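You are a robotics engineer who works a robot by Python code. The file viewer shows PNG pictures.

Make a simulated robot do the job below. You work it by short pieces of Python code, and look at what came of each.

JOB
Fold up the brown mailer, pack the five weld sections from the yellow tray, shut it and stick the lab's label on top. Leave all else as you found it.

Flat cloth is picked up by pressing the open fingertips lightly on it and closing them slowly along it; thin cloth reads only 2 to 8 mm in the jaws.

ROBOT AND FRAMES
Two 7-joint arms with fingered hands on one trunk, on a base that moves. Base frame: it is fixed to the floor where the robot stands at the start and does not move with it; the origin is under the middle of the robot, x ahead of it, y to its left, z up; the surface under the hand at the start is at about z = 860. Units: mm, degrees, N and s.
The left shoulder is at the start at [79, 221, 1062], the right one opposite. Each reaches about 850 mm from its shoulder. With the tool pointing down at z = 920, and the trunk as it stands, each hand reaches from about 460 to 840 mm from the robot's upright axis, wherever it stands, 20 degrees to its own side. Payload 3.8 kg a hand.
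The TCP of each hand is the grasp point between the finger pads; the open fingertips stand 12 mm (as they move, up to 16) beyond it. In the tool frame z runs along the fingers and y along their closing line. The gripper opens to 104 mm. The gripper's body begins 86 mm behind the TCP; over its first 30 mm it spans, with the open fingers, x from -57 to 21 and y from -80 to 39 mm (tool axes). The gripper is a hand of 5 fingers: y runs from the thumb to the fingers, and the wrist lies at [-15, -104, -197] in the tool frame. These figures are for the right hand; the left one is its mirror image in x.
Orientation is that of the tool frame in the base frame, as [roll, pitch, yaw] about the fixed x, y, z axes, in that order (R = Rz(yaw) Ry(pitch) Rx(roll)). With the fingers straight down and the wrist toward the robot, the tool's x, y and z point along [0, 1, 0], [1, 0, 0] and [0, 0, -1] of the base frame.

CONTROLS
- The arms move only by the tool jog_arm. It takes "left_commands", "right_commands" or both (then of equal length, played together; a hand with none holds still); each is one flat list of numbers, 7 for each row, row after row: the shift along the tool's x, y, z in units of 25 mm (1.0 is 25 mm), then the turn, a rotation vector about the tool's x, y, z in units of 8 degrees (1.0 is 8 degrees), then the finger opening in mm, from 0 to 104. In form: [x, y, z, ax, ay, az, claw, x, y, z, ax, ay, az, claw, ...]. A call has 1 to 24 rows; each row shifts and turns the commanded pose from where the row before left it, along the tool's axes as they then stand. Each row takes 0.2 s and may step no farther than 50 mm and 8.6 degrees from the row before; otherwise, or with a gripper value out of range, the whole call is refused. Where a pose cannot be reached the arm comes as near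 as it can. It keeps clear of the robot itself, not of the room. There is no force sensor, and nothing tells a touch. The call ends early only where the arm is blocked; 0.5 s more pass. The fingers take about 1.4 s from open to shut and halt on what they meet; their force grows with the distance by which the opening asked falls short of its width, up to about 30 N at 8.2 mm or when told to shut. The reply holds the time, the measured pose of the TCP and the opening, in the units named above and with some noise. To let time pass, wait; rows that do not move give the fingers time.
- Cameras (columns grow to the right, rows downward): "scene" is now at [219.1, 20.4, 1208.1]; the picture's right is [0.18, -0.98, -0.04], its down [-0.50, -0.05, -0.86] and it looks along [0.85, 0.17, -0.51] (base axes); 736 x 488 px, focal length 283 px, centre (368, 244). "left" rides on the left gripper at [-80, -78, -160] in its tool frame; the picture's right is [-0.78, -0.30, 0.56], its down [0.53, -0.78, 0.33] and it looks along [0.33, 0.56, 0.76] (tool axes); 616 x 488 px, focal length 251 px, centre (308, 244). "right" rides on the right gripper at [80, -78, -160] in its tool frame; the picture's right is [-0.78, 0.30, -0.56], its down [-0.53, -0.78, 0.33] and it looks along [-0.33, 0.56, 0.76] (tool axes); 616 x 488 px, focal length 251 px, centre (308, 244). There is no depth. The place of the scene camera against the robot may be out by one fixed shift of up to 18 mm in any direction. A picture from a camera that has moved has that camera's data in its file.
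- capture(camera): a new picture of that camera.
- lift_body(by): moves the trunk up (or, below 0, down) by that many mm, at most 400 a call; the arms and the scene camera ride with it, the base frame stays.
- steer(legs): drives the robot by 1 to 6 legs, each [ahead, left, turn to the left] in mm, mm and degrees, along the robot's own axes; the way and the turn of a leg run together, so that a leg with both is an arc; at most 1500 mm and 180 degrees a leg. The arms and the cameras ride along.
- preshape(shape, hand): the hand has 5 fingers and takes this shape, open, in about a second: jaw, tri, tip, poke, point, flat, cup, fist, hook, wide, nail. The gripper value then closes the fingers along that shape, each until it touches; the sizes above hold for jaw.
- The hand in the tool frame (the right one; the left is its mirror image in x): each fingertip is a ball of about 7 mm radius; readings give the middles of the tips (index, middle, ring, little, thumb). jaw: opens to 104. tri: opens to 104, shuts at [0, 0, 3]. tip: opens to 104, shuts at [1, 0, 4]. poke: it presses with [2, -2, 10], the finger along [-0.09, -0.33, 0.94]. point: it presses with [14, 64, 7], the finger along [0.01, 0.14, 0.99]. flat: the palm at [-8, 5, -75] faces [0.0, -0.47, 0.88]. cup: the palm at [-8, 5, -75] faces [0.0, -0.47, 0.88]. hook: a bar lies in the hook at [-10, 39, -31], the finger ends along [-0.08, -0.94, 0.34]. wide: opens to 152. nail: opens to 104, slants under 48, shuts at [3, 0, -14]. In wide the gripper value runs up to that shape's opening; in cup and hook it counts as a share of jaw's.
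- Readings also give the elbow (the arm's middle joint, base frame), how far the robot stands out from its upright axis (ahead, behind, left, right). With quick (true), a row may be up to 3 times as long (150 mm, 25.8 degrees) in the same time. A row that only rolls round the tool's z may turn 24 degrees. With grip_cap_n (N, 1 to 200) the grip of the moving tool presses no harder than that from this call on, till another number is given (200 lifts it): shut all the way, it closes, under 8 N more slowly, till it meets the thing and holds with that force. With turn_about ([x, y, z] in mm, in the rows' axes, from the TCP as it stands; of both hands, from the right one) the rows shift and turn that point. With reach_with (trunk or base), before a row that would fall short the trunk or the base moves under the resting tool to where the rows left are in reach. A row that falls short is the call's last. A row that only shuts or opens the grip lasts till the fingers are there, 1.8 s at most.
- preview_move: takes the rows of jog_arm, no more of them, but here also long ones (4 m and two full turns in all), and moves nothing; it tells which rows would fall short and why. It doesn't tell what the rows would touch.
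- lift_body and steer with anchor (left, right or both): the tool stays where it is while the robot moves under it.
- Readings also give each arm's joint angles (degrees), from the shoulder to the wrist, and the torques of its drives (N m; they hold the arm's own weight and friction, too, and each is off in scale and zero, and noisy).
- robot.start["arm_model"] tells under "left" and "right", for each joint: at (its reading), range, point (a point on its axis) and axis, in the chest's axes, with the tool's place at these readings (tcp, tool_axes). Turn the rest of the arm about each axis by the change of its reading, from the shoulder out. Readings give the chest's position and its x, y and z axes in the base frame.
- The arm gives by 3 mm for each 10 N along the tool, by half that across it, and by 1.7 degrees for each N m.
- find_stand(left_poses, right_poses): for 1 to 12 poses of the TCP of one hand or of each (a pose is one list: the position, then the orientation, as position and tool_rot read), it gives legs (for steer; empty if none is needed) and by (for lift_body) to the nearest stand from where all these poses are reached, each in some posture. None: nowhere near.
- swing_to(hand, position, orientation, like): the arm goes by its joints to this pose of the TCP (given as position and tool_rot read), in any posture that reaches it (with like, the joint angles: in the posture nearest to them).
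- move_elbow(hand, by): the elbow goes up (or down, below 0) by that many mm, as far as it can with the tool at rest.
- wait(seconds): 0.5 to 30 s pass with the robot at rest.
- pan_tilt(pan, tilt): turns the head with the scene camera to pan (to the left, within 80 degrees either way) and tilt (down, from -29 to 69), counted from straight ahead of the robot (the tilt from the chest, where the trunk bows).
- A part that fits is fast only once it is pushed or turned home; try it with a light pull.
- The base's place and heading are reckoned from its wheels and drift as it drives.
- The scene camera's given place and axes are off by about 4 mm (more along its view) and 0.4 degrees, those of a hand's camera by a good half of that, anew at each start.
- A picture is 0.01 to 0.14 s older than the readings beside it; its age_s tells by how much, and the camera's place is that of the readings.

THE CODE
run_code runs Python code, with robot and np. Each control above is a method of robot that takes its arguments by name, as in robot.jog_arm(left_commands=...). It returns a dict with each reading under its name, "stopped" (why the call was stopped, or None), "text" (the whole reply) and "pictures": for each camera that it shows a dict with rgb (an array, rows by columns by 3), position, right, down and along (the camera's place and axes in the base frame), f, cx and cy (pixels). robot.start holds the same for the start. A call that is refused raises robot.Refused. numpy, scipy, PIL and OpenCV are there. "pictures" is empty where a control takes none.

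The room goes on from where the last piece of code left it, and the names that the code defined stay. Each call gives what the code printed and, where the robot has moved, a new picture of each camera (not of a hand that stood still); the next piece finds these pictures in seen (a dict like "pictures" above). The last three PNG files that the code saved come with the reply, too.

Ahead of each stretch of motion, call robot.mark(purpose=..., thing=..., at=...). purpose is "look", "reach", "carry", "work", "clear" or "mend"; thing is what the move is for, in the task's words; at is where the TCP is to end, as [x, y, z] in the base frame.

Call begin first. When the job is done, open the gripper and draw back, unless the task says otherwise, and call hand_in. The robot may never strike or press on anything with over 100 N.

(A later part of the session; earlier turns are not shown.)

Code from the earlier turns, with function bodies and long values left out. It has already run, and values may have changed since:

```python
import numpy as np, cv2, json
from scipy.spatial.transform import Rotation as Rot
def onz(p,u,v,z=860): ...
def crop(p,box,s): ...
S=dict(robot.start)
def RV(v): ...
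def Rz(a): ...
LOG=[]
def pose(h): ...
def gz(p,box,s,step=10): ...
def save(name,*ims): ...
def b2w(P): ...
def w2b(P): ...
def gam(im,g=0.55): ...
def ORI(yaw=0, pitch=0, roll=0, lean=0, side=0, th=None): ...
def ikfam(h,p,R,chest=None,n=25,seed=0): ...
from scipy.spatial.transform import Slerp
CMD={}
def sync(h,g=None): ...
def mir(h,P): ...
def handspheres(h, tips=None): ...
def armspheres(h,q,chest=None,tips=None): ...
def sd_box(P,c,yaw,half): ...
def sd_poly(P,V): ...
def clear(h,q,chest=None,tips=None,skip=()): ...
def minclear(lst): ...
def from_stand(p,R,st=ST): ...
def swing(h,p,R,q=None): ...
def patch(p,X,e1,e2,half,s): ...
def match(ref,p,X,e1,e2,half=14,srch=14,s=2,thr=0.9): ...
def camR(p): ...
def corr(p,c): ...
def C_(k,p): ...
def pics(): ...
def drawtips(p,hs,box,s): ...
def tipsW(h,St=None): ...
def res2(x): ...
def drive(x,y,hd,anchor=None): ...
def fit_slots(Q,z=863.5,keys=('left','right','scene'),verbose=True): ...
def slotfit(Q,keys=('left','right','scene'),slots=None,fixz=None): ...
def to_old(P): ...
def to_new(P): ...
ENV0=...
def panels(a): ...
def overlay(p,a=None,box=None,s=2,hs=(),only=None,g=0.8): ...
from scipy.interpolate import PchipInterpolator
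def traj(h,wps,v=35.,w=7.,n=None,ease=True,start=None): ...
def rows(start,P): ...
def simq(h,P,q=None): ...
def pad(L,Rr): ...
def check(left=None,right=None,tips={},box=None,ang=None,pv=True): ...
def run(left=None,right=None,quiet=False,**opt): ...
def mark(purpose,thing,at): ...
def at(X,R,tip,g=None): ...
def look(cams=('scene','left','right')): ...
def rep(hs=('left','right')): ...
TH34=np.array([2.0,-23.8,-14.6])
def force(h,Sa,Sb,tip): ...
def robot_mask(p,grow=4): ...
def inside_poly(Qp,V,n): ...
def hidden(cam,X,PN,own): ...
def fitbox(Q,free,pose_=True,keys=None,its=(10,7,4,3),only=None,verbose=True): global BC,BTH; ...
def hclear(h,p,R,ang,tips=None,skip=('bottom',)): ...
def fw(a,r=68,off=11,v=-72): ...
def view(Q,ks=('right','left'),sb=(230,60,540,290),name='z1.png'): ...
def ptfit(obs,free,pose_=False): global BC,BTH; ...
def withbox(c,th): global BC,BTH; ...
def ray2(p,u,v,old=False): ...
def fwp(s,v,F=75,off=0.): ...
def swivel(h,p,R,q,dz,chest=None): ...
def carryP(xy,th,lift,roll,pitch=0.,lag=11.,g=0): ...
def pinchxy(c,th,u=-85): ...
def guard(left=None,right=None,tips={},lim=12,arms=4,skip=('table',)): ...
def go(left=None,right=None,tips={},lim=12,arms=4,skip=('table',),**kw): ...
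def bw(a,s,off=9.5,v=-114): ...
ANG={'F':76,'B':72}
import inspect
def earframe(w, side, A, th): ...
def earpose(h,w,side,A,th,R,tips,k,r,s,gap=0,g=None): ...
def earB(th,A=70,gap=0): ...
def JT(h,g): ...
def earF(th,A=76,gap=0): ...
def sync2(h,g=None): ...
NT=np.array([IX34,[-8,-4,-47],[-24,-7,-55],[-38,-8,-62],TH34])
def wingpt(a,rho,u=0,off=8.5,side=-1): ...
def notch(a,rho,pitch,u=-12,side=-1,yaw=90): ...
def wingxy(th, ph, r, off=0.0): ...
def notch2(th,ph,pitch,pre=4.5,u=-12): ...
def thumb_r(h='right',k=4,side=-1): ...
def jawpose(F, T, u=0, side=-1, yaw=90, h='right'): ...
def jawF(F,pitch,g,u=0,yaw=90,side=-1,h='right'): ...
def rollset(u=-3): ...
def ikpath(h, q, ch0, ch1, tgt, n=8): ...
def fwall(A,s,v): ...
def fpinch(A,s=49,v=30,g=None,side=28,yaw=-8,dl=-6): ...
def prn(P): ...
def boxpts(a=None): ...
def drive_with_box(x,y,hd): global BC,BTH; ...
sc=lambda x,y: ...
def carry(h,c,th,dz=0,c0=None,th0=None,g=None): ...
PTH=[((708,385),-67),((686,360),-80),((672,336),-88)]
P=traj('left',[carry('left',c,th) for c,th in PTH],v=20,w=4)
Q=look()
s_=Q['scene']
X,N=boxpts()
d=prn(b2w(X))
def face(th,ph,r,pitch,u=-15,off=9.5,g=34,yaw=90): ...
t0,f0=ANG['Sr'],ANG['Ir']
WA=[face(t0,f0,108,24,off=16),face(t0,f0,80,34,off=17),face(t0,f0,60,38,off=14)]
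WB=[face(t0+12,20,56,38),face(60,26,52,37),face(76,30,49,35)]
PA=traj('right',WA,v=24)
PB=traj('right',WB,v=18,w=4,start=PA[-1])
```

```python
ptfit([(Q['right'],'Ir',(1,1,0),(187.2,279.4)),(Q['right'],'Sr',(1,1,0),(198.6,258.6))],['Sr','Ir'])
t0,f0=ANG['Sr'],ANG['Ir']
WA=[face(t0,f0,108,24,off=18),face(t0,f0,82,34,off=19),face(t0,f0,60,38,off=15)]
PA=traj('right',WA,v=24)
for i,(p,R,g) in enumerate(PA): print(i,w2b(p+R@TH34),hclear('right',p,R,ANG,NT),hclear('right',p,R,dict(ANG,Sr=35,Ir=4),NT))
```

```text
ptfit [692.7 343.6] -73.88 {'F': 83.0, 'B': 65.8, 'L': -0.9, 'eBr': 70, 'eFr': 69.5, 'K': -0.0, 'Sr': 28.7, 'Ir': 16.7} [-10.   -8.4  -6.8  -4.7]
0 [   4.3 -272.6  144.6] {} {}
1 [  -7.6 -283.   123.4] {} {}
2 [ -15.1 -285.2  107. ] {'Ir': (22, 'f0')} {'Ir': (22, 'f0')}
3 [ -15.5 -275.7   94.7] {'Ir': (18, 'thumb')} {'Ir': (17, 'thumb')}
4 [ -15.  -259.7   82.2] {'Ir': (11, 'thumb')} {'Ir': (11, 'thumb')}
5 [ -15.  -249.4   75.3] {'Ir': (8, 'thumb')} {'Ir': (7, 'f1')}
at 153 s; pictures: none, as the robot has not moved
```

```python
src=inspect.getsource(fitbox)
src=src.replace('def fitbox(','def fit6(').replace("a=dict(ANG); a.update(zip(free,x[3:])); PN=panels(a); X=[];Dd=[];Cn=[]","a=dict(ANG); a.update(zip(free,x[3:-3])); PN=panels(a); X=[];Dd=[];Cn=[]")
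src=src.replace("Mx=Rz(x[2]).T; o=np.array([x[0],x[1],ZT])","Mx=(Rz(x[2])@Rx(x[-3])@Ry(x[-2])).T; o=np.array([x[0],x[1],ZT+x[-1]])")
src=src.replace("x=np.r_[BC,BTH,[ANG.get(k,0.) for k in free]]","x=np.r_[BC,BTH,[ANG.get(k,0.) for k in free],0,0,0]").replace("x_scale=np.r_[1,1,.3,np.ones(len(free))]","x_scale=np.r_[1,1,.3,np.ones(len(free)),.3,.3,1]")
src=src.replace("BC=x[:2].copy();BTH=float(x[2]); ANG.update({k:round(float(v),1) for k,v in zip(free,x[3:])})","print('fit6',x[:3],dict(zip(free,x[3:-3].round(1))),'roll(u),pitch(v),dz',x[-3:],'med',np.round(np.median(np.abs(r(x))),2),{k:len(i) for k,i,t,n in ob}); return x")
exec(src)
ANG.update(Sr=30,Ir=13)
x=fit6(Q,['Sr','Ir','F','B','eFr'])
```

```text
fit6 [691.4 339.7 -72.9] {'Sr': np.float64(32.6), 'Ir': np.float64(11.4), 'F': np.float64(78.6), 'B': np.float64(67.5), 'eFr': np.float64(70.9)} roll(u),pitch(v),dz [ 0.5  0.8 -0.5] med 0.57 {'scene': 182, 'left': 143, 'right': 148}
at 153 s; pictures: none, as the robot has not moved
```

```python
BC=x[:2].copy(); BTH=float(x[2]); ANG.update(Sr=32.6,Ir=11.4,F=78.6,B=67.5,eFr=71)
t0,f0=ANG['Sr'],ANG['Ir']
WA=[face(t0,f0,108,24,off=18),face(t0,f0,82,34,off=19),face(t0,f0,60,38,off=14)]
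WB=[face(t0+12,18,56,38),face(60,23,52,37),face(76,26,49,35)]
PA=traj('right',WA,v=24); PB=traj('right',WB,v=18,w=4,start=PA[-1])
sync2('left',0.); pL,RL,_=CMD['left']; PL=traj('left',[(pL+[0,0,-6.],RL,0.)],n=3)
mark('work','right side wall of the mailer',PB[-1][0])
go(left=PL,right=PA+PB,tips={'right':NT})
ANG.update(Sr=76,Ir=26,eFr=86,eBr=84)
Q=look(); fitbox(Q,['Sr','Ir','F','B']); view(Q,sb=(280,60,520,270))
```

```text
L box [-85.1  30.   47.9] err [1.7 0.3 5.2] [-0.3 -0.3  4.7] rot [-0.1 -0.   0.2] g 0.1 q [  40.   23.  -22.   54.   85.  -76. -119.] elb [ 322.  580. 1103.]
    tips [-79.2  24.2  42.5] [-79.1  38.1  50.9] [-80.2  52.7  61.9] [-71.8  58.   79.3] [-90.5  32.5  44. ] tq [9.01, -2.71, -1.01, 3.36, 0.49, -1.0, -0.07]
R box [ -17.1 -115.3  138.9] err [-3.9 -2.2  3.3] [-4.2 -2.8  3. ] rot [-0.  -0.2 -0.3] g 34.1 q [ 19.  17. -57. 113. -29. -58.  55.] elb [ 233.  -31. 1032.]
    tips [ -19.7 -103.8  163.9] [  -7.9 -145.   175.6] [   7.9 -153.3  180. ] [  18.4 -158.2  185.1] [ -17.8 -144.3  136.3] tq [9.06, -1.6, 2.77, 5.44, -0.72, 0.62, 0.18]
t 155.8 chest [88.7, 253.6, 1298.5]
fit [694.4 339.7] -73.17 {'F': 78.8, 'B': 67.0, 'L': -0.9, 'eBr': 84, 'eFr': 86, 'K': -0.0, 'Sr': 75.7, 'Ir': 23.2} n {'scene': 209, 'left': 119, 'right': 104} med 0.67 {'Sr': 26, 'Ir': 27, 'F': 35, 'B': 0}
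at 156 s; pictures: scene, right, z1.png, z2.png
```

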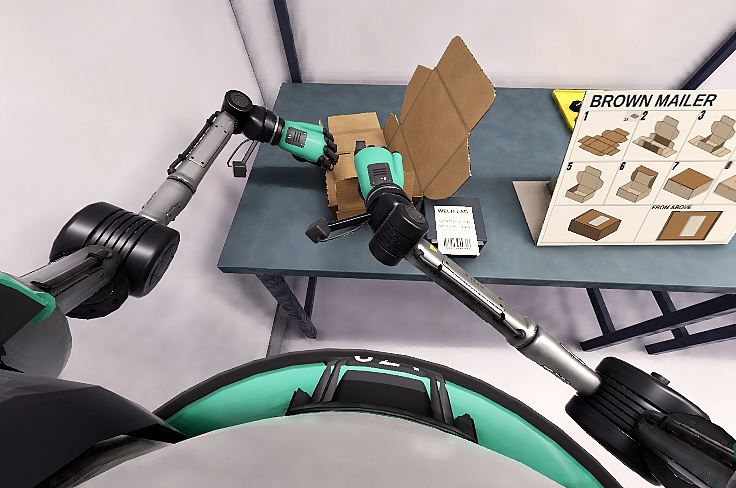

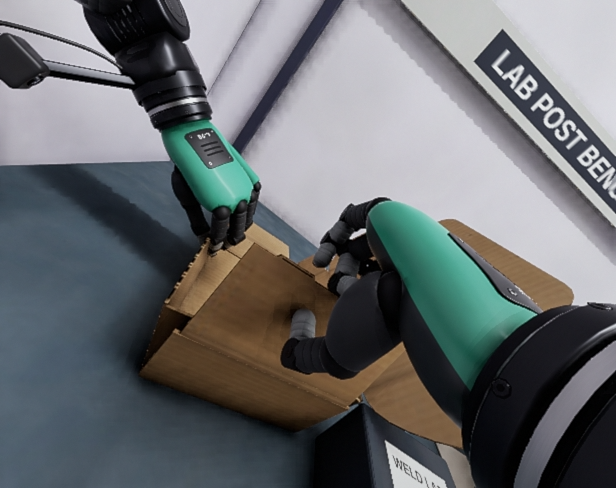

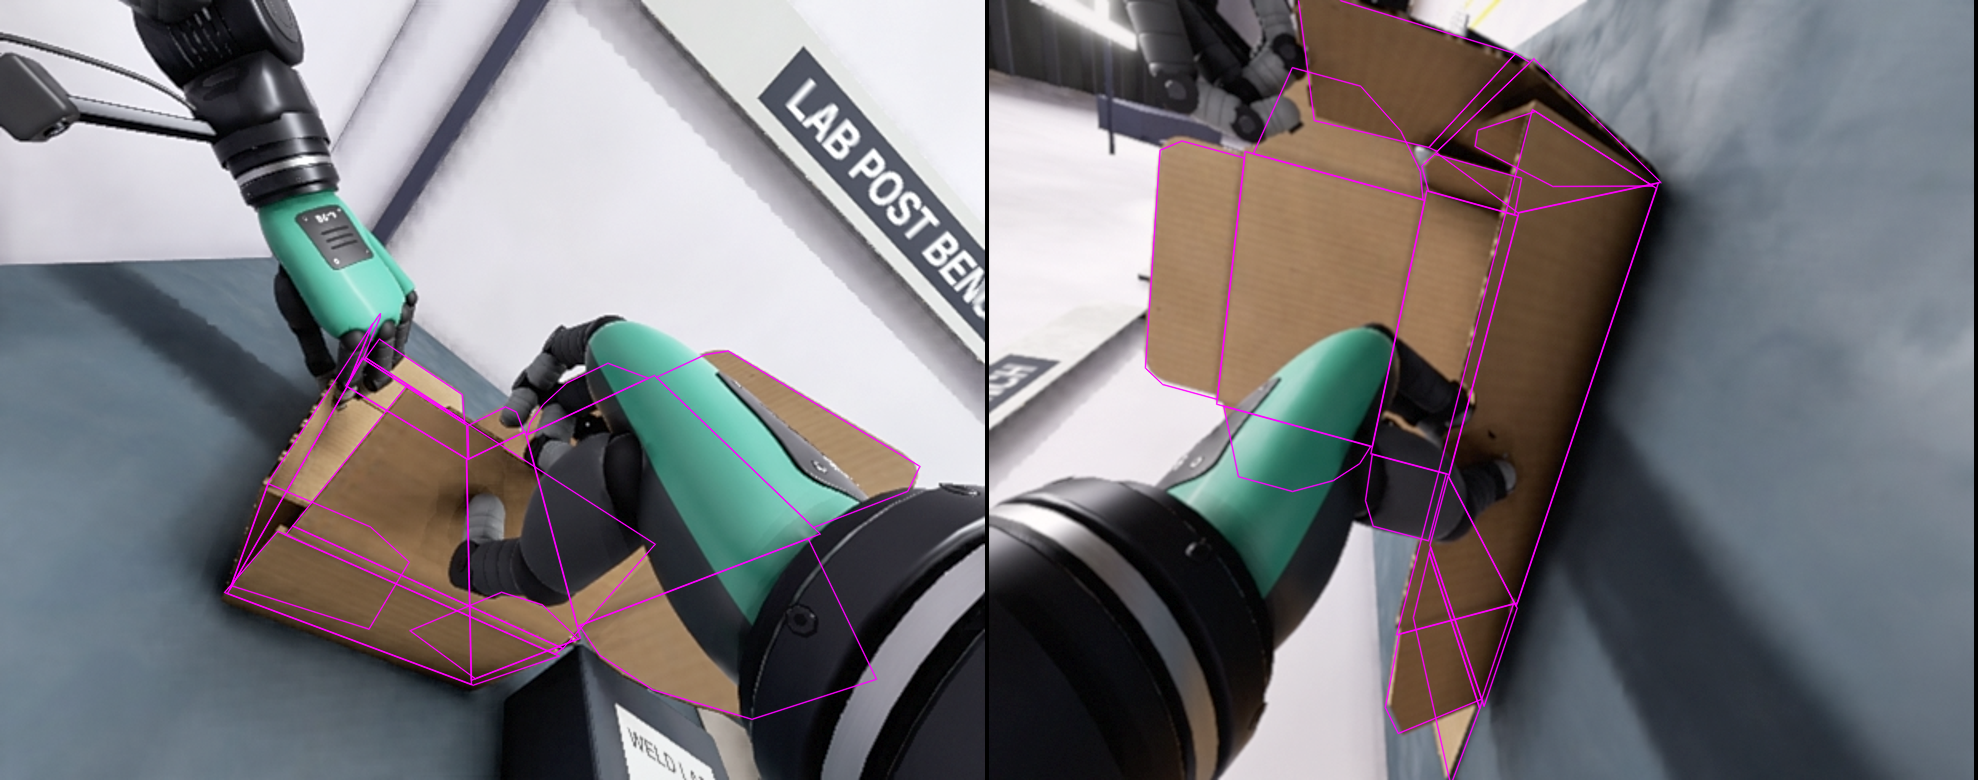

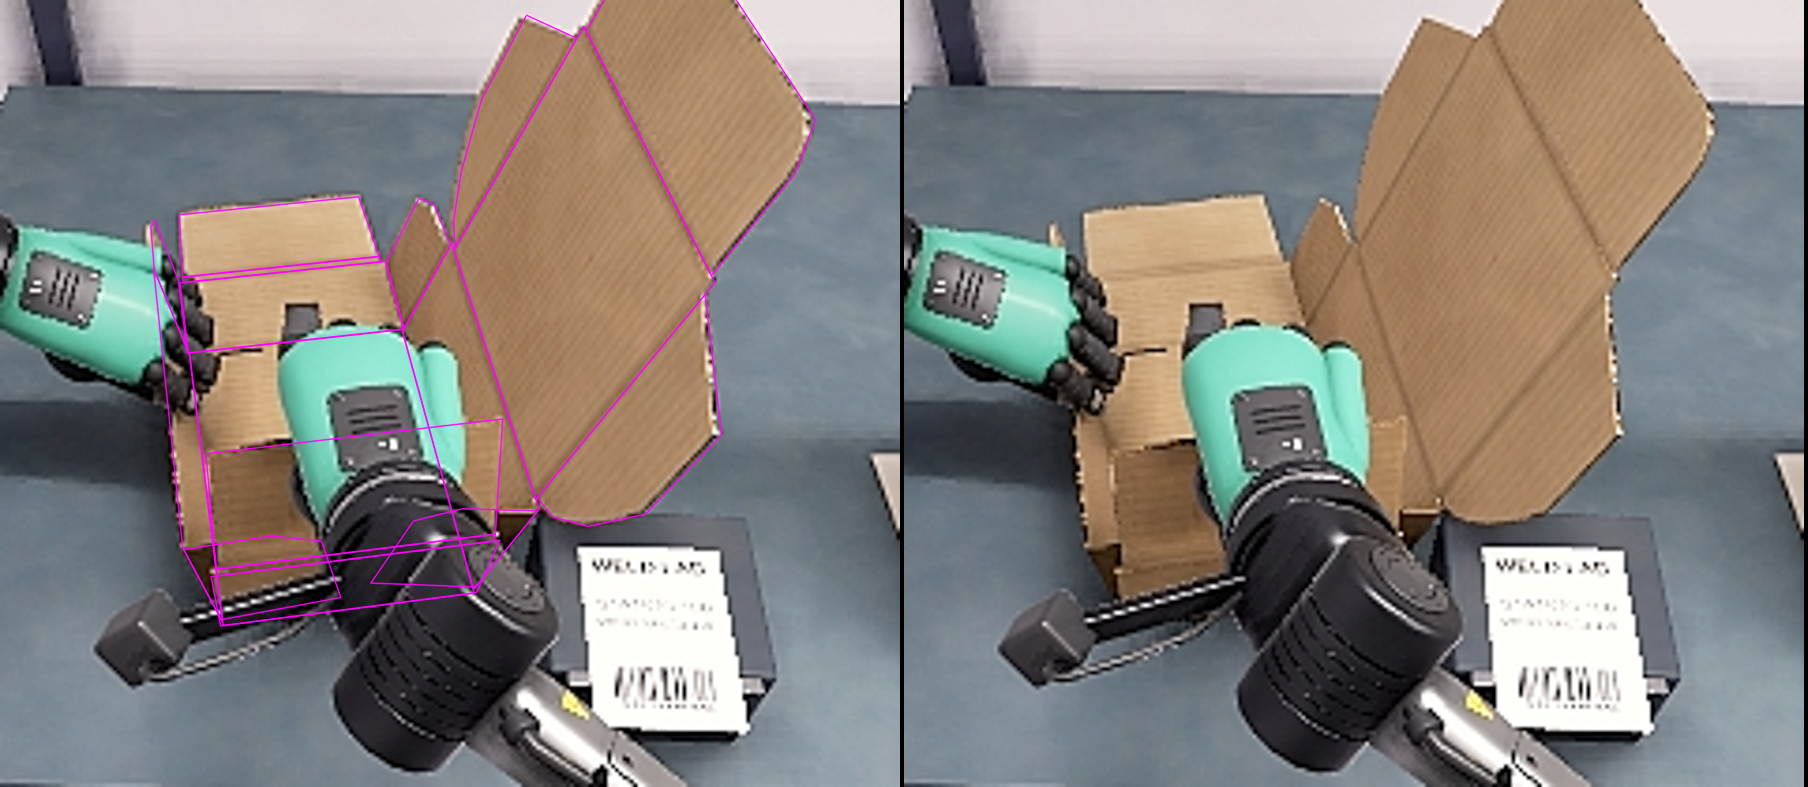

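```python
print(thumb_r())
save('z1.png',gam(gz(Q['right'],(300,360,420,460),8),.45),gam(gz(Q['scene'],(400,180,445,225),16,5),.55))
for uv in [(362,403)]: print(onz(Q['right'],*uv,935))
print(b2w(panels(ANG)['B'])[1], b2w(panels(ANG)['Dr'])[:3])
```

```text
(np.float64(51.092157709434886), np.float64(12.823827953751465))
[605.3 200.9 935. ]
[611.4 199.7 934.8] [[618.8 201.3 936.2]
 [600.  192.7 942.6]
 [578.6 176.9 962.7]]
at 156 s; pictures: z1.png
```

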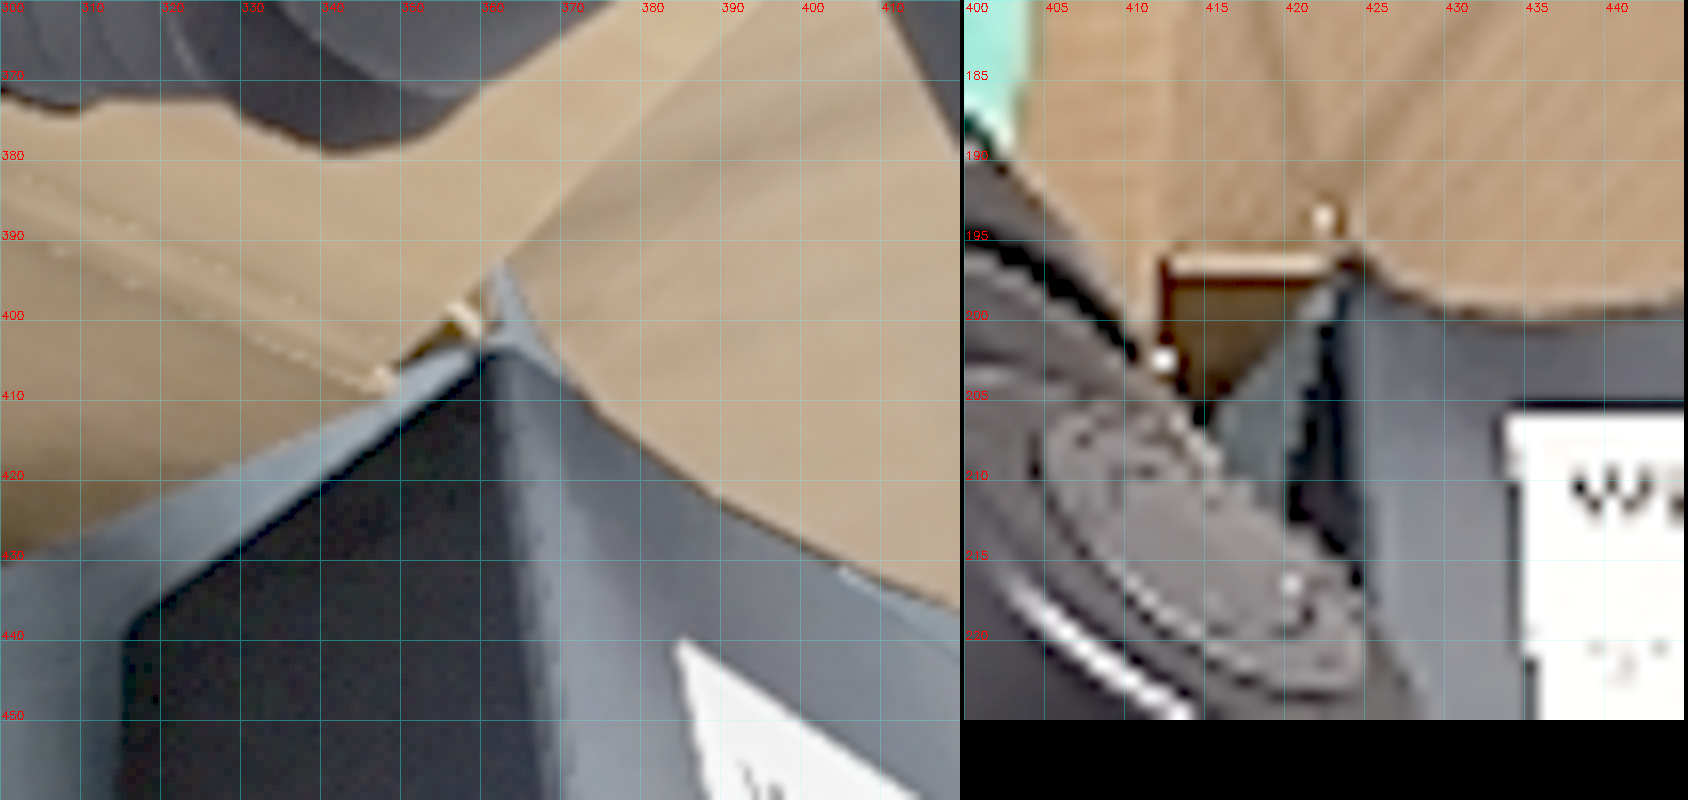

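```python
sync2('right',34.)
pL,RL,_=CMD['left']; uu=Rz(BTH)[:,0]; vv=Rz(BTH)[:,1]
def Lw(d,f,dz=1.5): return (pL+np.r_[d,dz+0.9*f]+uu*10*f,RV(vv*12*f)@RL,0.)
D=[(-14,4),(-28,-4),(-32,-18),(-32,-30.5)]
LW=[Lw(D[0],0),Lw(D[1],.5),Lw(D[2],1),Lw(D[3],1)]
def Rw(d,th,ph,r): 
    p,R,g=face(th,ph,r,35,off=11.5); return (p+np.r_[d,0],R,g)
RW=[Rw(D[0],76,23.5,51),Rw(D[1],78,24,51),Rw(D[2],82,25,50),Rw(D[3],86,28,49)]
PL=[];PRr=[]; sl,sr=CMD['left'],CMD['right']
PL=traj('left',LW,n=10); PRr=traj('right',RW,n=10)
# keep the two hands in step: sample both on the same parameter
def sample(h,W,ts):
    K=[CMD[h]]+W; t=np.arange(len(K)); fp=PchipInterpolator(t,np.array([k[0] for k in K])); fr=Slerp(t,Rot.from_matrix([k[1] for k in K]))
    return [(np.array(fp(s)),fr(s).as_matrix(),float(np.interp(s,t,[k[2] for k in K]))) for s in ts]
ts=np.linspace(0,4,11)[1:]; PL=sample('left',LW,ts); PRr=sample('right',RW,ts)
print('lean check',np.degrees(np.arcsin((PL[-1][1][:,2]@uu))),np.degrees(np.arcsin(RL[:,2]@uu)))
check(left=PL,right=PRr,tips={'right':NT})
```

```text
lean check 11.967006398902118 23.165862564660323
left 10 rows; ikerr 0.0 margin [101.  47. 117.  53.  78.  39.  53.] q end [  37.   24.  -30.   70.   74.  -74. -101.] elbow [ 309.  583. 1094.]
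    {'table': (32, 'f0', 0), 'printer': (154, 'f1', 9), 'label': (181, 'f1', 9), 'card': (403, 'f1', 9), 'wall': (63, 'upper', 3)}
right 10 rows; ikerr 0.0 margin [ 83.  40.  89.  27. 133.  56. 117.] q end [ 18.  22. -55. 117. -27. -56.  55.] elbow [ 224.  -55. 1035.]
    {'table': (130, 'thumb', 1), 'printer': (104, 'thumb', 9), 'label': (118, 'thumb', 9), 'card': (296, 'palm', 9), 'wall': (344, 'cam', 0)}
    arms apart (80, 'palm', 'f0', 9)
    preview: every row is in reach | left fingertips at the last pose, as now bent (base frame): [[660.0, 380.0, 901.0], [674.0, 382.0, 908.0], [688.0, 385.0, 921.0], [696.0, 375.0, 935.0], [665.0, 393.0, 904.0]] | right fingertips at the last pose, as now bent (base frame): [[584.0, 298.0, 1023.0], [547.0, 275.0, 1034.0], [545.0, 258.0, 1038.0], [544.0, 246.0, 1043.0], [545.0, 285.0, 995.0]]
at 156 s; pictures: scene
```

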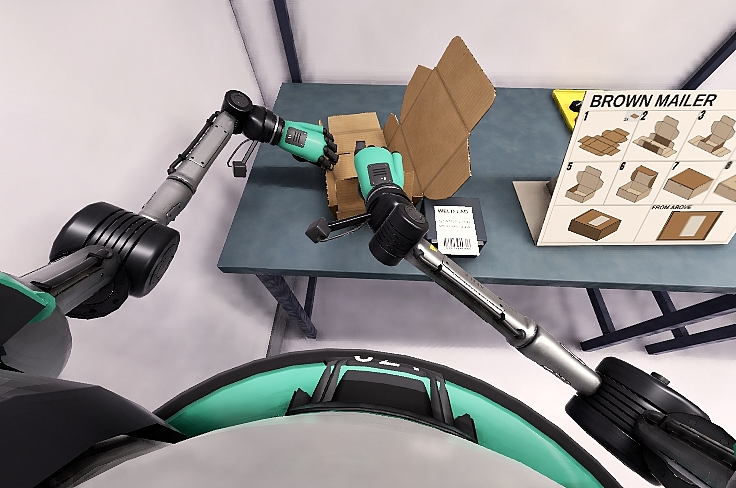

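```python
def Lw(d,f,dz=1.5): return (pL+np.r_[d,dz+0.9*f]+uu*10*f,RV(vv*19*f)@RL,0.)
LW=[Lw(D[0],0.1),Lw(D[1],.5),Lw(D[2],.9),Lw(D[3],1)]
PL=sample('left',LW,ts)
check(left=PL,right=PRr,tips={'right':NT},pv=False)
mark('work','walls of the mailer',PL[-1][0])
go(left=PL,right=PRr,tips={'right':NT},quiet=True)
BC=BC+D[3]; ANG.update(F=90,B=88,Sr=86,Ir=28,eFr=88,eBr=88)
Q=look(); fitbox(Q,['Sr','Ir','F','B']); view(Q,sb=(280,60,520,270)); rep()
```

```text
left 10 rows; ikerr 0.0 margin [102.  47. 113.  54.  79.  39.  53.] q end [ 41.  24. -34.  70.  69. -76. -96.] elbow [ 321.  578. 1102.]
    {'table': (32, 'f0', 0), 'printer': (149, 'f1', 9), 'label': (176, 'f1', 9), 'card': (395, 'f2', 9), 'wall': (63, 'upper', 3)}
right 10 rows; ikerr 0.0 margin [ 83.  40.  89.  27. 133.  56. 117.] q end [ 18.  22. -55. 117. -27. -56.  55.] elbow [ 224.  -55. 1035.]
    {'table': (130, 'thumb', 1), 'printer': (104, 'thumb', 9), 'label': (118, 'thumb', 9), 'card': (296, 'palm', 9), 'wall': (344, 'cam', 0)}
    arms apart (76, 'palm', 'f0', 9)
fit [681.7 314.5] -73.09 {'F': 95.5, 'B': 85.2, 'L': -0.9, 'eBr': 88, 'eFr': 88, 'K': -0.0, 'Sr': 76.6, 'Ir': 29.7} n {'scene': 36, 'left': 27, 'right': 10} med 0.83 {'Sr': 0, 'Ir': 26, 'F': 4, 'B': 0}
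L box [-78.5   7.4  48.7] err [-1.1  0.6  2.1] [-1.4  0.2  4.8] rot [ 0.1  0.3 -0.2] g 0.1 q [ 41.  24. -33.  70.  68. -77. -96.] elb [ 322.  573. 1103.]
    tips [-77.9   3.3  42.9] [-77.8  17.8  54.3] [-69.2  29.9  60.5] [-55.4  35.1  74.1] [-91.    8.7  45.7] tq [9.35, -6.02, -0.33, 5.23, 2.33, -0.35, 0.12]
R box [ -11.6 -110.2  136.1] err [ 3.  -0.  -2.4] [ 1.3 -1.4 -0. ] rot [ 0.1 -0.2  0.1] g 34.2 q [ 17.  22. -55. 117. -28. -55.  55.] elb [ 222.  -57. 1036.]
    tips [-14.3 -98.7 161.2] [  -2.3 -139.8  172.8] [  13.6 -148.1  177.1] [  24.1 -152.9  182.2] [ -13.1 -138.9  134.1] tq [7.95, 0.09, 3.15, 6.09, -0.74, 0.38, 0.14]
t 158.8 chest [88.8, 253.6, 1300.3]
at 159 s; pictures: scene, right, left, z1.png, z2.png
```

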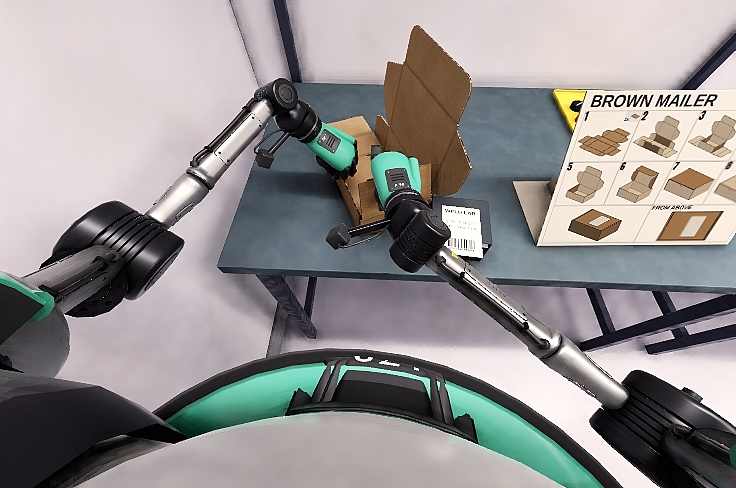

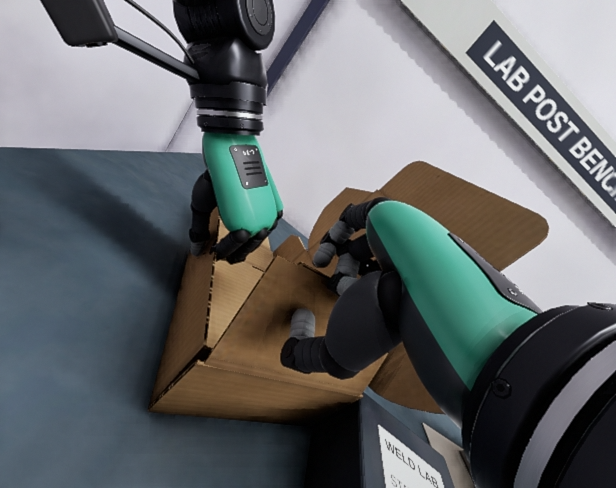

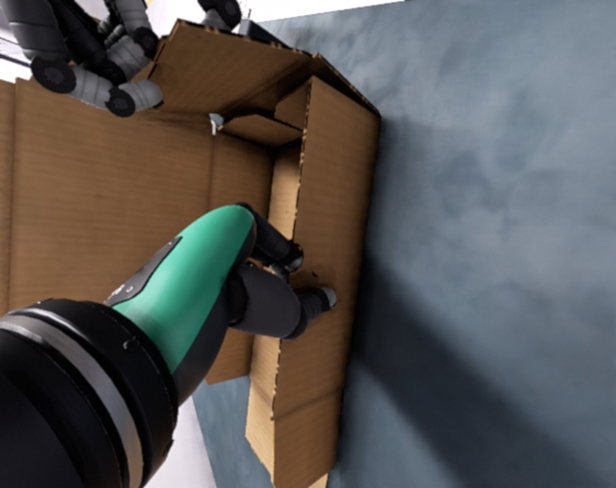

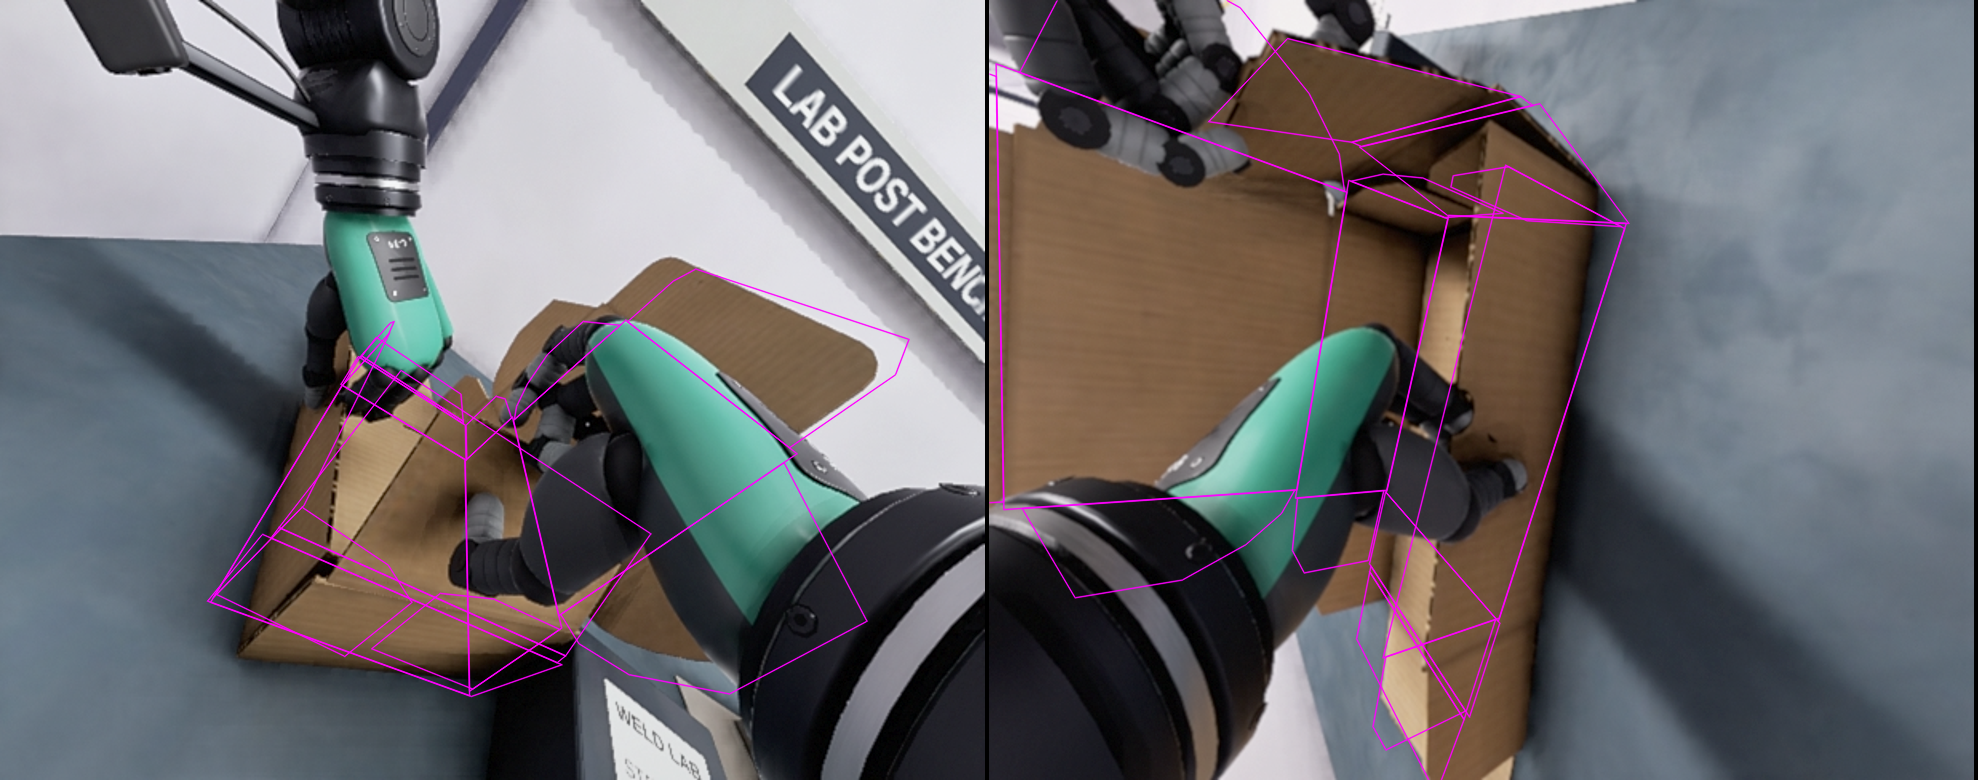

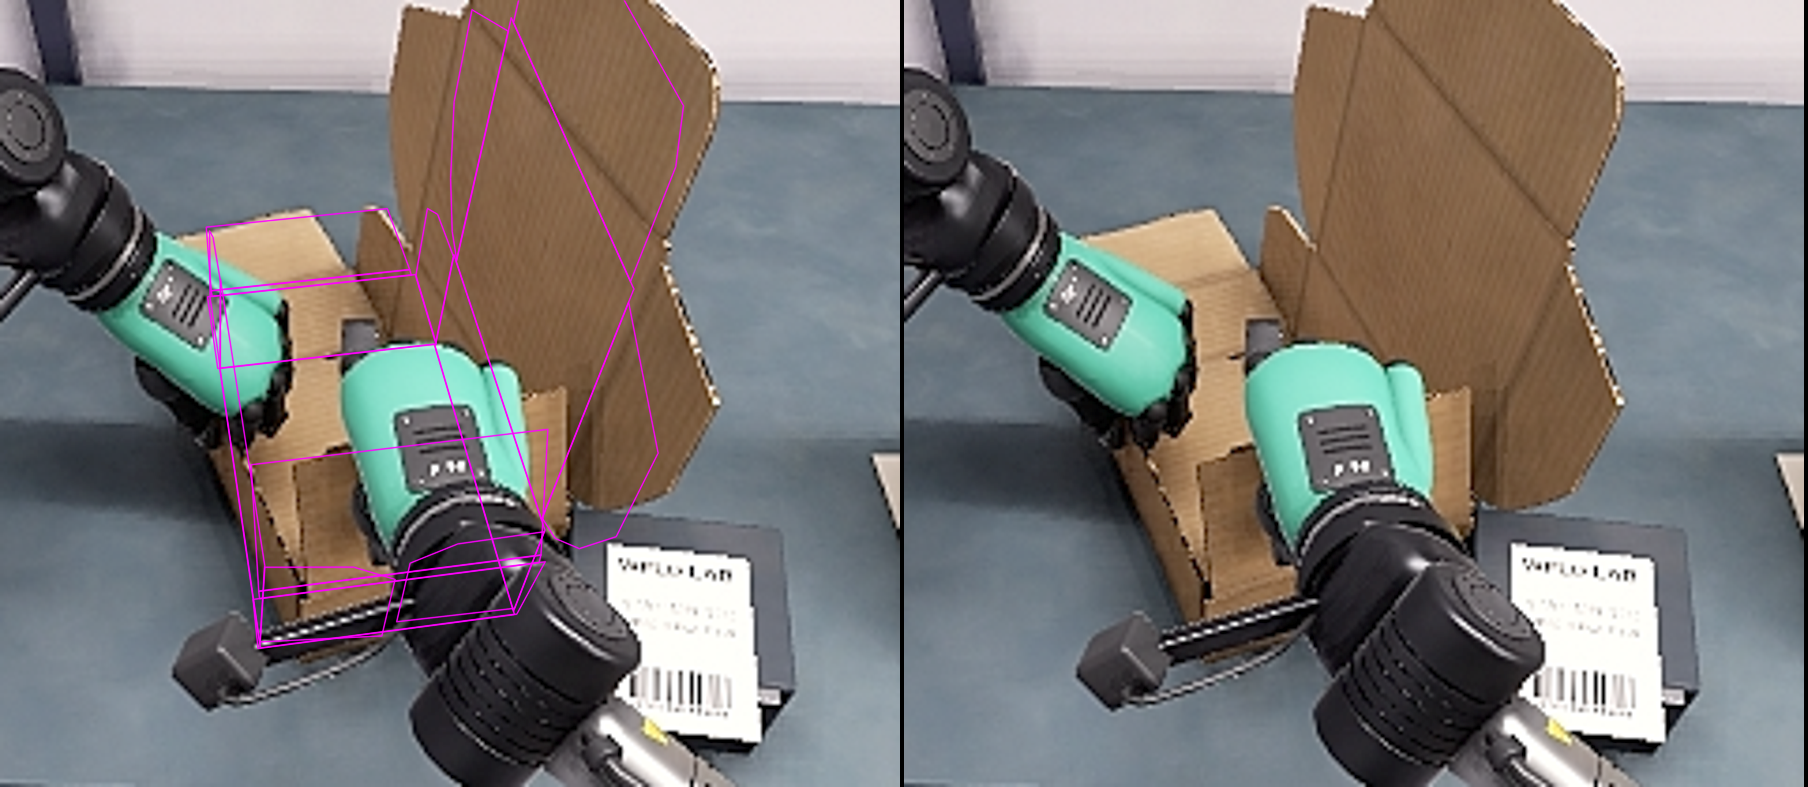

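```python
s_=Q['scene']; r_=Q['right']
ptfit([(s_,'L',(3,3,0),sc(410,252)),(s_,'L',(2,2,0),sc(468,14)),(s_,'L',(1,1,0),sc(668,247)),(s_,'Dr',(4,4,0),sc(718,402)),(s_,'Dl',(4,4,0),sc(404,7)),(s_,'Il',(2,2,0),sc(310,211)),(s_,'bottom',(0,0,0),sc(300,658)),(s_,'Ir',(1,1,0),sc(295,462)),(s_,'Ir',(2,2,0),sc(566,389)),(r_,'bottom',(0,0,0),(150,409)),(r_,'F',(0,0,0),(208,348)),(r_,'Sr',(1,1,0),(197,361))],['F','B','Sr','Ir'],pose_=True)
fitbox(Q,['Sr','Ir','F','B'],its=(5,4,3)); view(Q,sb=None); rep(); print(thumb_r())
print('printer far right top',onz(s_,*sc(781,528),935),'far left',onz(s_,*sc(575,512),935),'near right',onz(s_,*sc(795,690),935))
x=fit6(Q,['Sr','Ir','F','B'],its=(5,4,3))
save('z2.png',gam(crop(Q['left'],(140,0,400,180),3.5),.5),gam(crop(Q['right'],(140,300,440,488),3.3),.5))
```

```text
ptfit [676.7 317.1] -61.09 {'F': 93.3, 'B': 83.6, 'L': -0.9, 'eBr': 88, 'eFr': 88, 'K': -0.0, 'Sr': 82.9, 'Ir': 26.3} [ 0.7  0.6 -1.5 -1.9  0.4  1.8  1.2  1.6  0.2 -0.8 -0.7  0.3  0.5  2.4 -0.7  1.  -0.  -0.5 -0.4  0.3  0.6 -2.   0.7  0.1]
fit [678.6 317.3] -61.31 {'F': 90.5, 'B': 83.3, 'L': -0.9, 'eBr': 88, 'eFr': 88, 'K': -0.0, 'Sr': 80.8, 'Ir': 28.7} n {'scene': 136, 'left': 95, 'right': 79} med 0.72 {'Sr': 20, 'Ir': 33, 'F': 13, 'B': 0}
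L box [-71.4  24.6  48.7] err [-1.   0.9  2.1] [-1.3  0.5  4.8] rot [ 0.2  0.3 -0.2] g 0.1 q [ 41.  24. -33.  70.  68. -77. -96.] elb [ 322.  573. 1103.]
    tips [-71.6  20.4  42.9] [-68.6  34.6  54.3] [-57.7  44.8  60.5] [-43.1  47.   74.1] [-83.3  28.4  45.7] tq [9.35, -6.02, -0.33, 5.23, 2.33, -0.35, 0.12]
R box [ -29.9 -104.2  136.1] err [ 2.9 -0.6 -2.4] [ 1.  -1.6 -0. ] rot [ 0.1 -0.2  0.1] g 34.2 q [ 17.  22. -55. 117. -28. -55.  55.] elb [ 222.  -57. 1036.]
    tips [-30.2 -92.4 161.2] [ -26.9 -135.1  172.8] [ -13.  -146.4  177.1] [  -3.7 -153.3  182.2] [ -37.2 -132.   134.1] tq [7.95, 0.09, 3.15, 6.09, -0.74, 0.38, 0.14]
t 158.8 chest [88.8, 253.6, 1300.3]
(np.float64(45.68115977113759), np.float64(13.054446404191786))
printer far right top [616.2  63.9 935. ] far left [612.1 179.7 935. ] near right [508.4  64.7 935. ]
fit6 [678.6 317.2 -61.2] {'Sr': np.float64(81.3), 'Ir': np.float64(27.9), 'F': np.float64(90.5), 'B': np.float64(83.4)} roll(u),pitch(v),dz [ 0.2  0.  -0.2] med 0.59 {'scene': 131, 'left': 96, 'right': 79}
at 159 s; pictures: z1.png, z2.png
```

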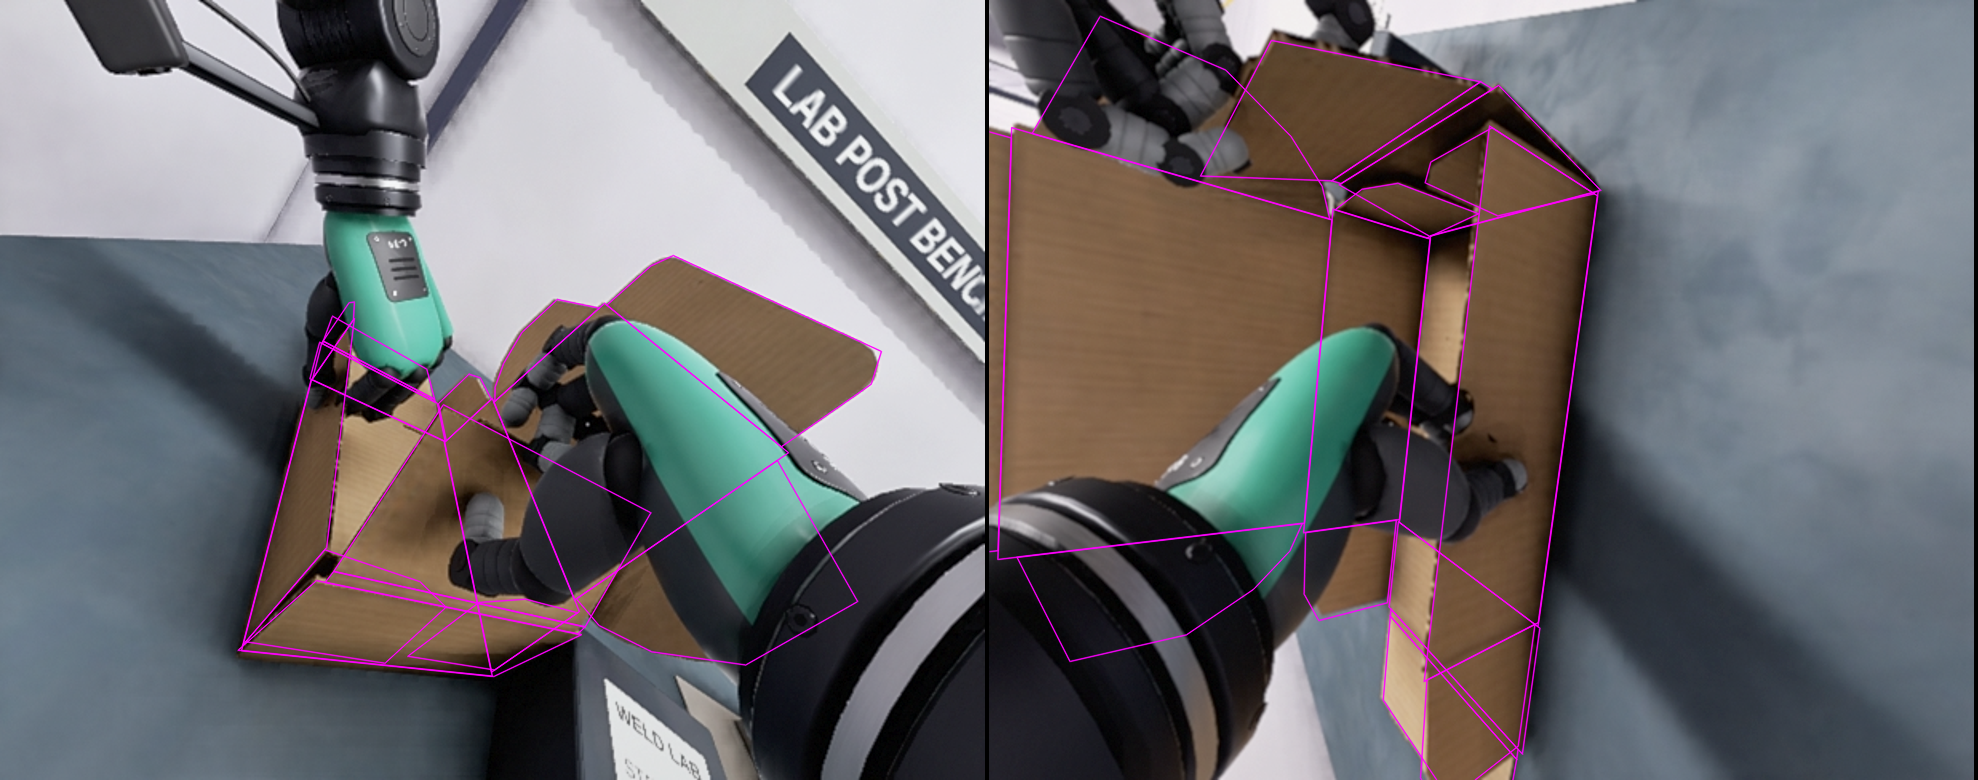

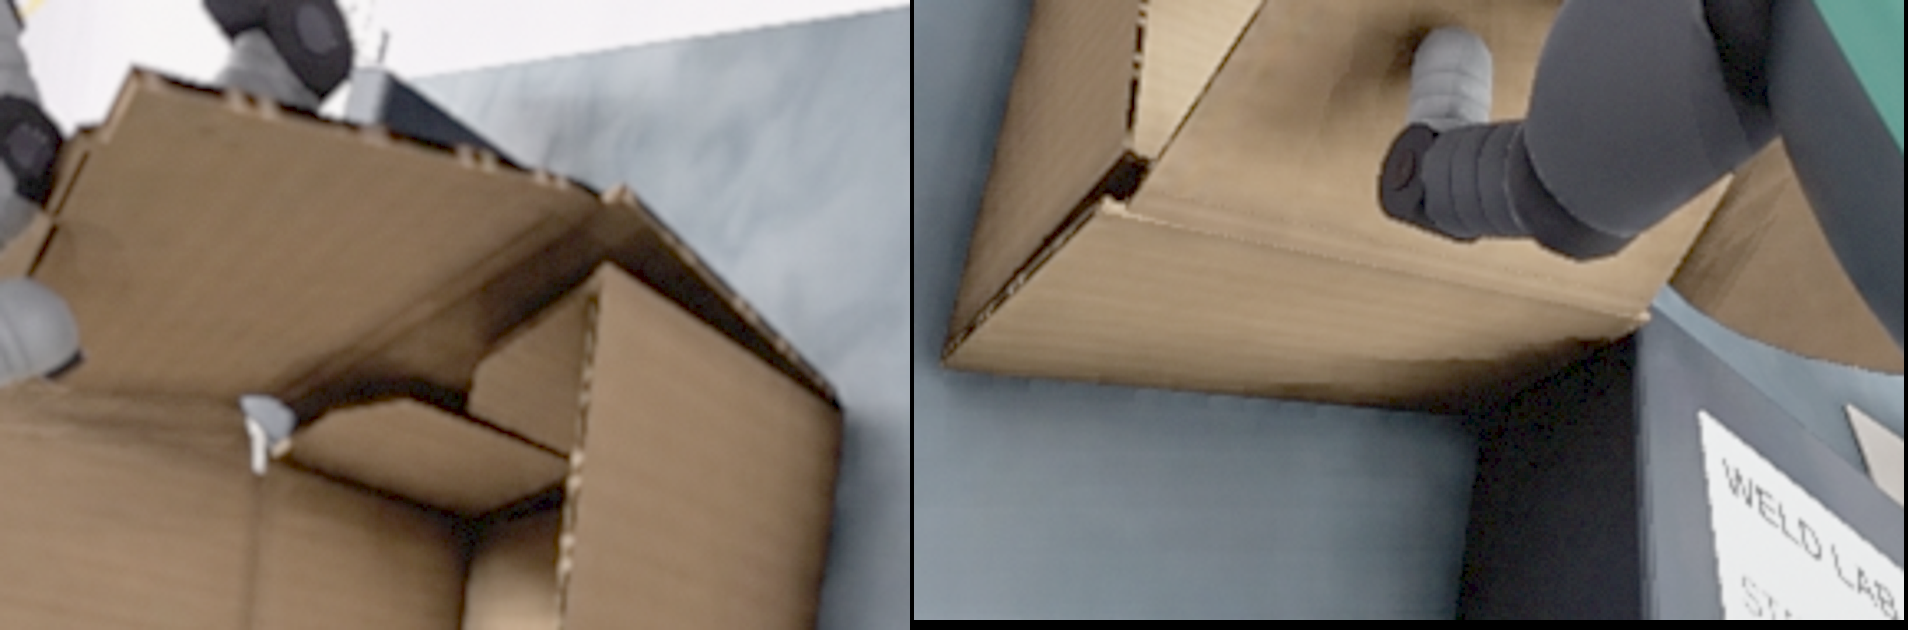

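```python
def NTg(g,h='right'):
    return mir(h,np.array([[1.5,6.5+g/2,-14.5],[-8,-4,-47],[-24,-7,-55],[-38,-8,-62],[2,-6.8-g/2,-14.6]]))
def faceI(th,ph,r,pitch,g,u=-15,off=8.5,yaw=90):
    c=wingxy(th,ph,r,off); return at((u,-122.5+c[0],c[1]),ORI(yaw,pitch),NTg(g)[0],g)
ENV0['printer']=lambda P:sd_box(P,(555,112,897),1,(55,60,38)); 
W=[face(87,45,46,38,u=-30,off=11,yaw=84),face(89,62,42,36,u=-22,off=9.5,yaw=88),face(90,78,30,20,u=-16,off=8.5,g=22),faceI(90,91,58,-1,22,u=-12),faceI(90,92,41,-5,48,u=-10)]
AW=[(87,45),(89,62),(90,78),(90,91),(90,92)]
for w,a in zip(W,AW): print([w2b(w[0]+w[1]@t) for t in NTg(w[2])[[0,4]]],hclear('right',w[0],w[1],dict(ANG,Sr=a[0],Ir=a[1]),NTg(w[2])),hclear('left',*pose('left'),dict(ANG,Sr=a[0],Ir=a[1])))
P=traj('right',W,v=14,w=5)
check(right=P,tips={'right':NT})
```

```text
[array([-25.6, -64.8, 156.6]), array([ -30. , -101.8,  127.6])] {'Ir': (4, 'thumb')} {'F': (-3, 'thumb')}
[array([-20.2, -50.2, 142. ]), array([-22. , -88.5, 114.3])] {'Ir': (3, 'thumb')} {'F': (-3, 'thumb'), 'Ir': (20, 'palm')}
[array([-15.5, -57.6, 111.6]), array([-16. , -90.8,  99.6])] {'spr': (19, 'thumb'), 'Ir': (1, 'thumb')} {'F': (-3, 'thumb'), 'Ir': (12, 'palm')}
[array([-12. , -59.7,  92. ]), array([-12.5, -95. ,  92.8])] {'Sr': (22, 'thumb'), 'spr': (16, 'thumb'), 'Ir': (1, 'f0')} {'F': (-3, 'thumb'), 'Ir': (16, 'f0')}
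[array([-10. , -76.6,  91.6]), array([ -10.5, -137.6,   97. ])] {'Sr': (16, 'thumb'), 'spr': (16, 'thumb'), 'Ir': (1, 'f0')} {'F': (-3, 'thumb'), 'Ir': (16, 'f0')}
right 15 rows; ikerr 0.0 margin [ 84.  43.  85.  29. 132.  42. 117.] q end [ 45.  23. -62.  98.  32. -73.  33.] elbow [ 332.  -56. 1107.]
    {'table': (86, 'thumb', 10), 'printer': (60, 'f3', 14), 'label': (76, 'f3', 14), 'card': (239, 'fore', 11), 'wall': (373, 'cam', 0)}
    arms apart (22, 'palm', 'f0', 11)
    preview: every row is in reach | right fingertips at the last pose, as now bent (base frame): [[601.0, 284.0, 952.0], [585.0, 262.0, 987.0], [590.0, 247.0, 995.0], [595.0, 237.0, 1002.0], [559.0, 260.0, 957.0]]
at 159 s; pictures: scene
```

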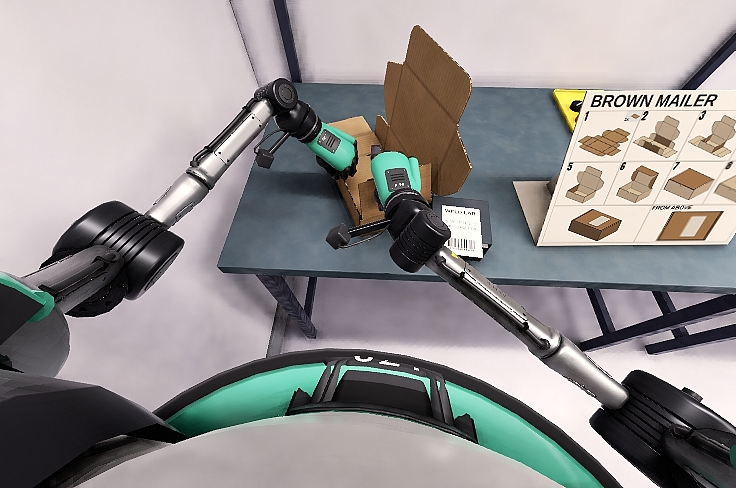

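```python
P=traj('right',W[:4],v=14,w=5)
mark('work','right inner wall of the mailer',P[-1][0])
go(right=P,tips={'right':NT},quiet=True)
ANG.update(Sr=88,Ir=92)
Q=look(); fitbox(Q,['Sr','Ir','F','B']); view(Q,sb=(280,60,520,270)); rep()
```

```text
fit [678.8 312.6] -60.31 {'F': 91.5, 'B': 87.5, 'L': -0.9, 'eBr': 88, 'eFr': 88, 'K': -0.0, 'Sr': 89.9, 'Ir': 92.0} n {'scene': 116, 'left': 77, 'right': 101} med 0.54 {'Sr': 40, 'Ir': 48, 'F': 16, 'B': 0}
L box [-74.3  27.1  48.5] err [-0.   0.5  2. ] [-0.4 -0.7  4.4] rot [ 0.   0.  -0.1] g 0.1 q [ 41.  24. -33.  70.  68. -77. -96.] elb [ 324.  574. 1101.]
    tips [-74.6  22.6  43.4] [-71.3  37.1  54.1] [-60.3  47.1  60.2] [-45.7  49.2  73.9] [-85.6  28.8  45.3] tq [9.75, -2.95, 0.38, 4.87, 1.67, -0.42, 0.03]
R box [-13.2 -77.3  78.3] err [ 2.9 -1.8 -0.5] [ 2.7 -2.6  1.3] rot [ 0.3 -0.1  0.1] g 25.1 q [ 45.  20. -62.  94.  29. -68.  32.] elb [ 337.  -46. 1105.]
    tips [-14.6 -54.5  90.2] [ -4.4 -80.7 126. ] [ 10.5 -84.6 134.5] [ 22.2 -85.6 140.8] [-15.8 -96.4  93.1] tq [12.93, 0.56, 5.53, 4.4, -0.45, 0.5, 0.13]
t 161.9 chest [88.6, 253.1, 1300.8]
at 162 s; pictures: scene, right, z1.png, z2.png
```

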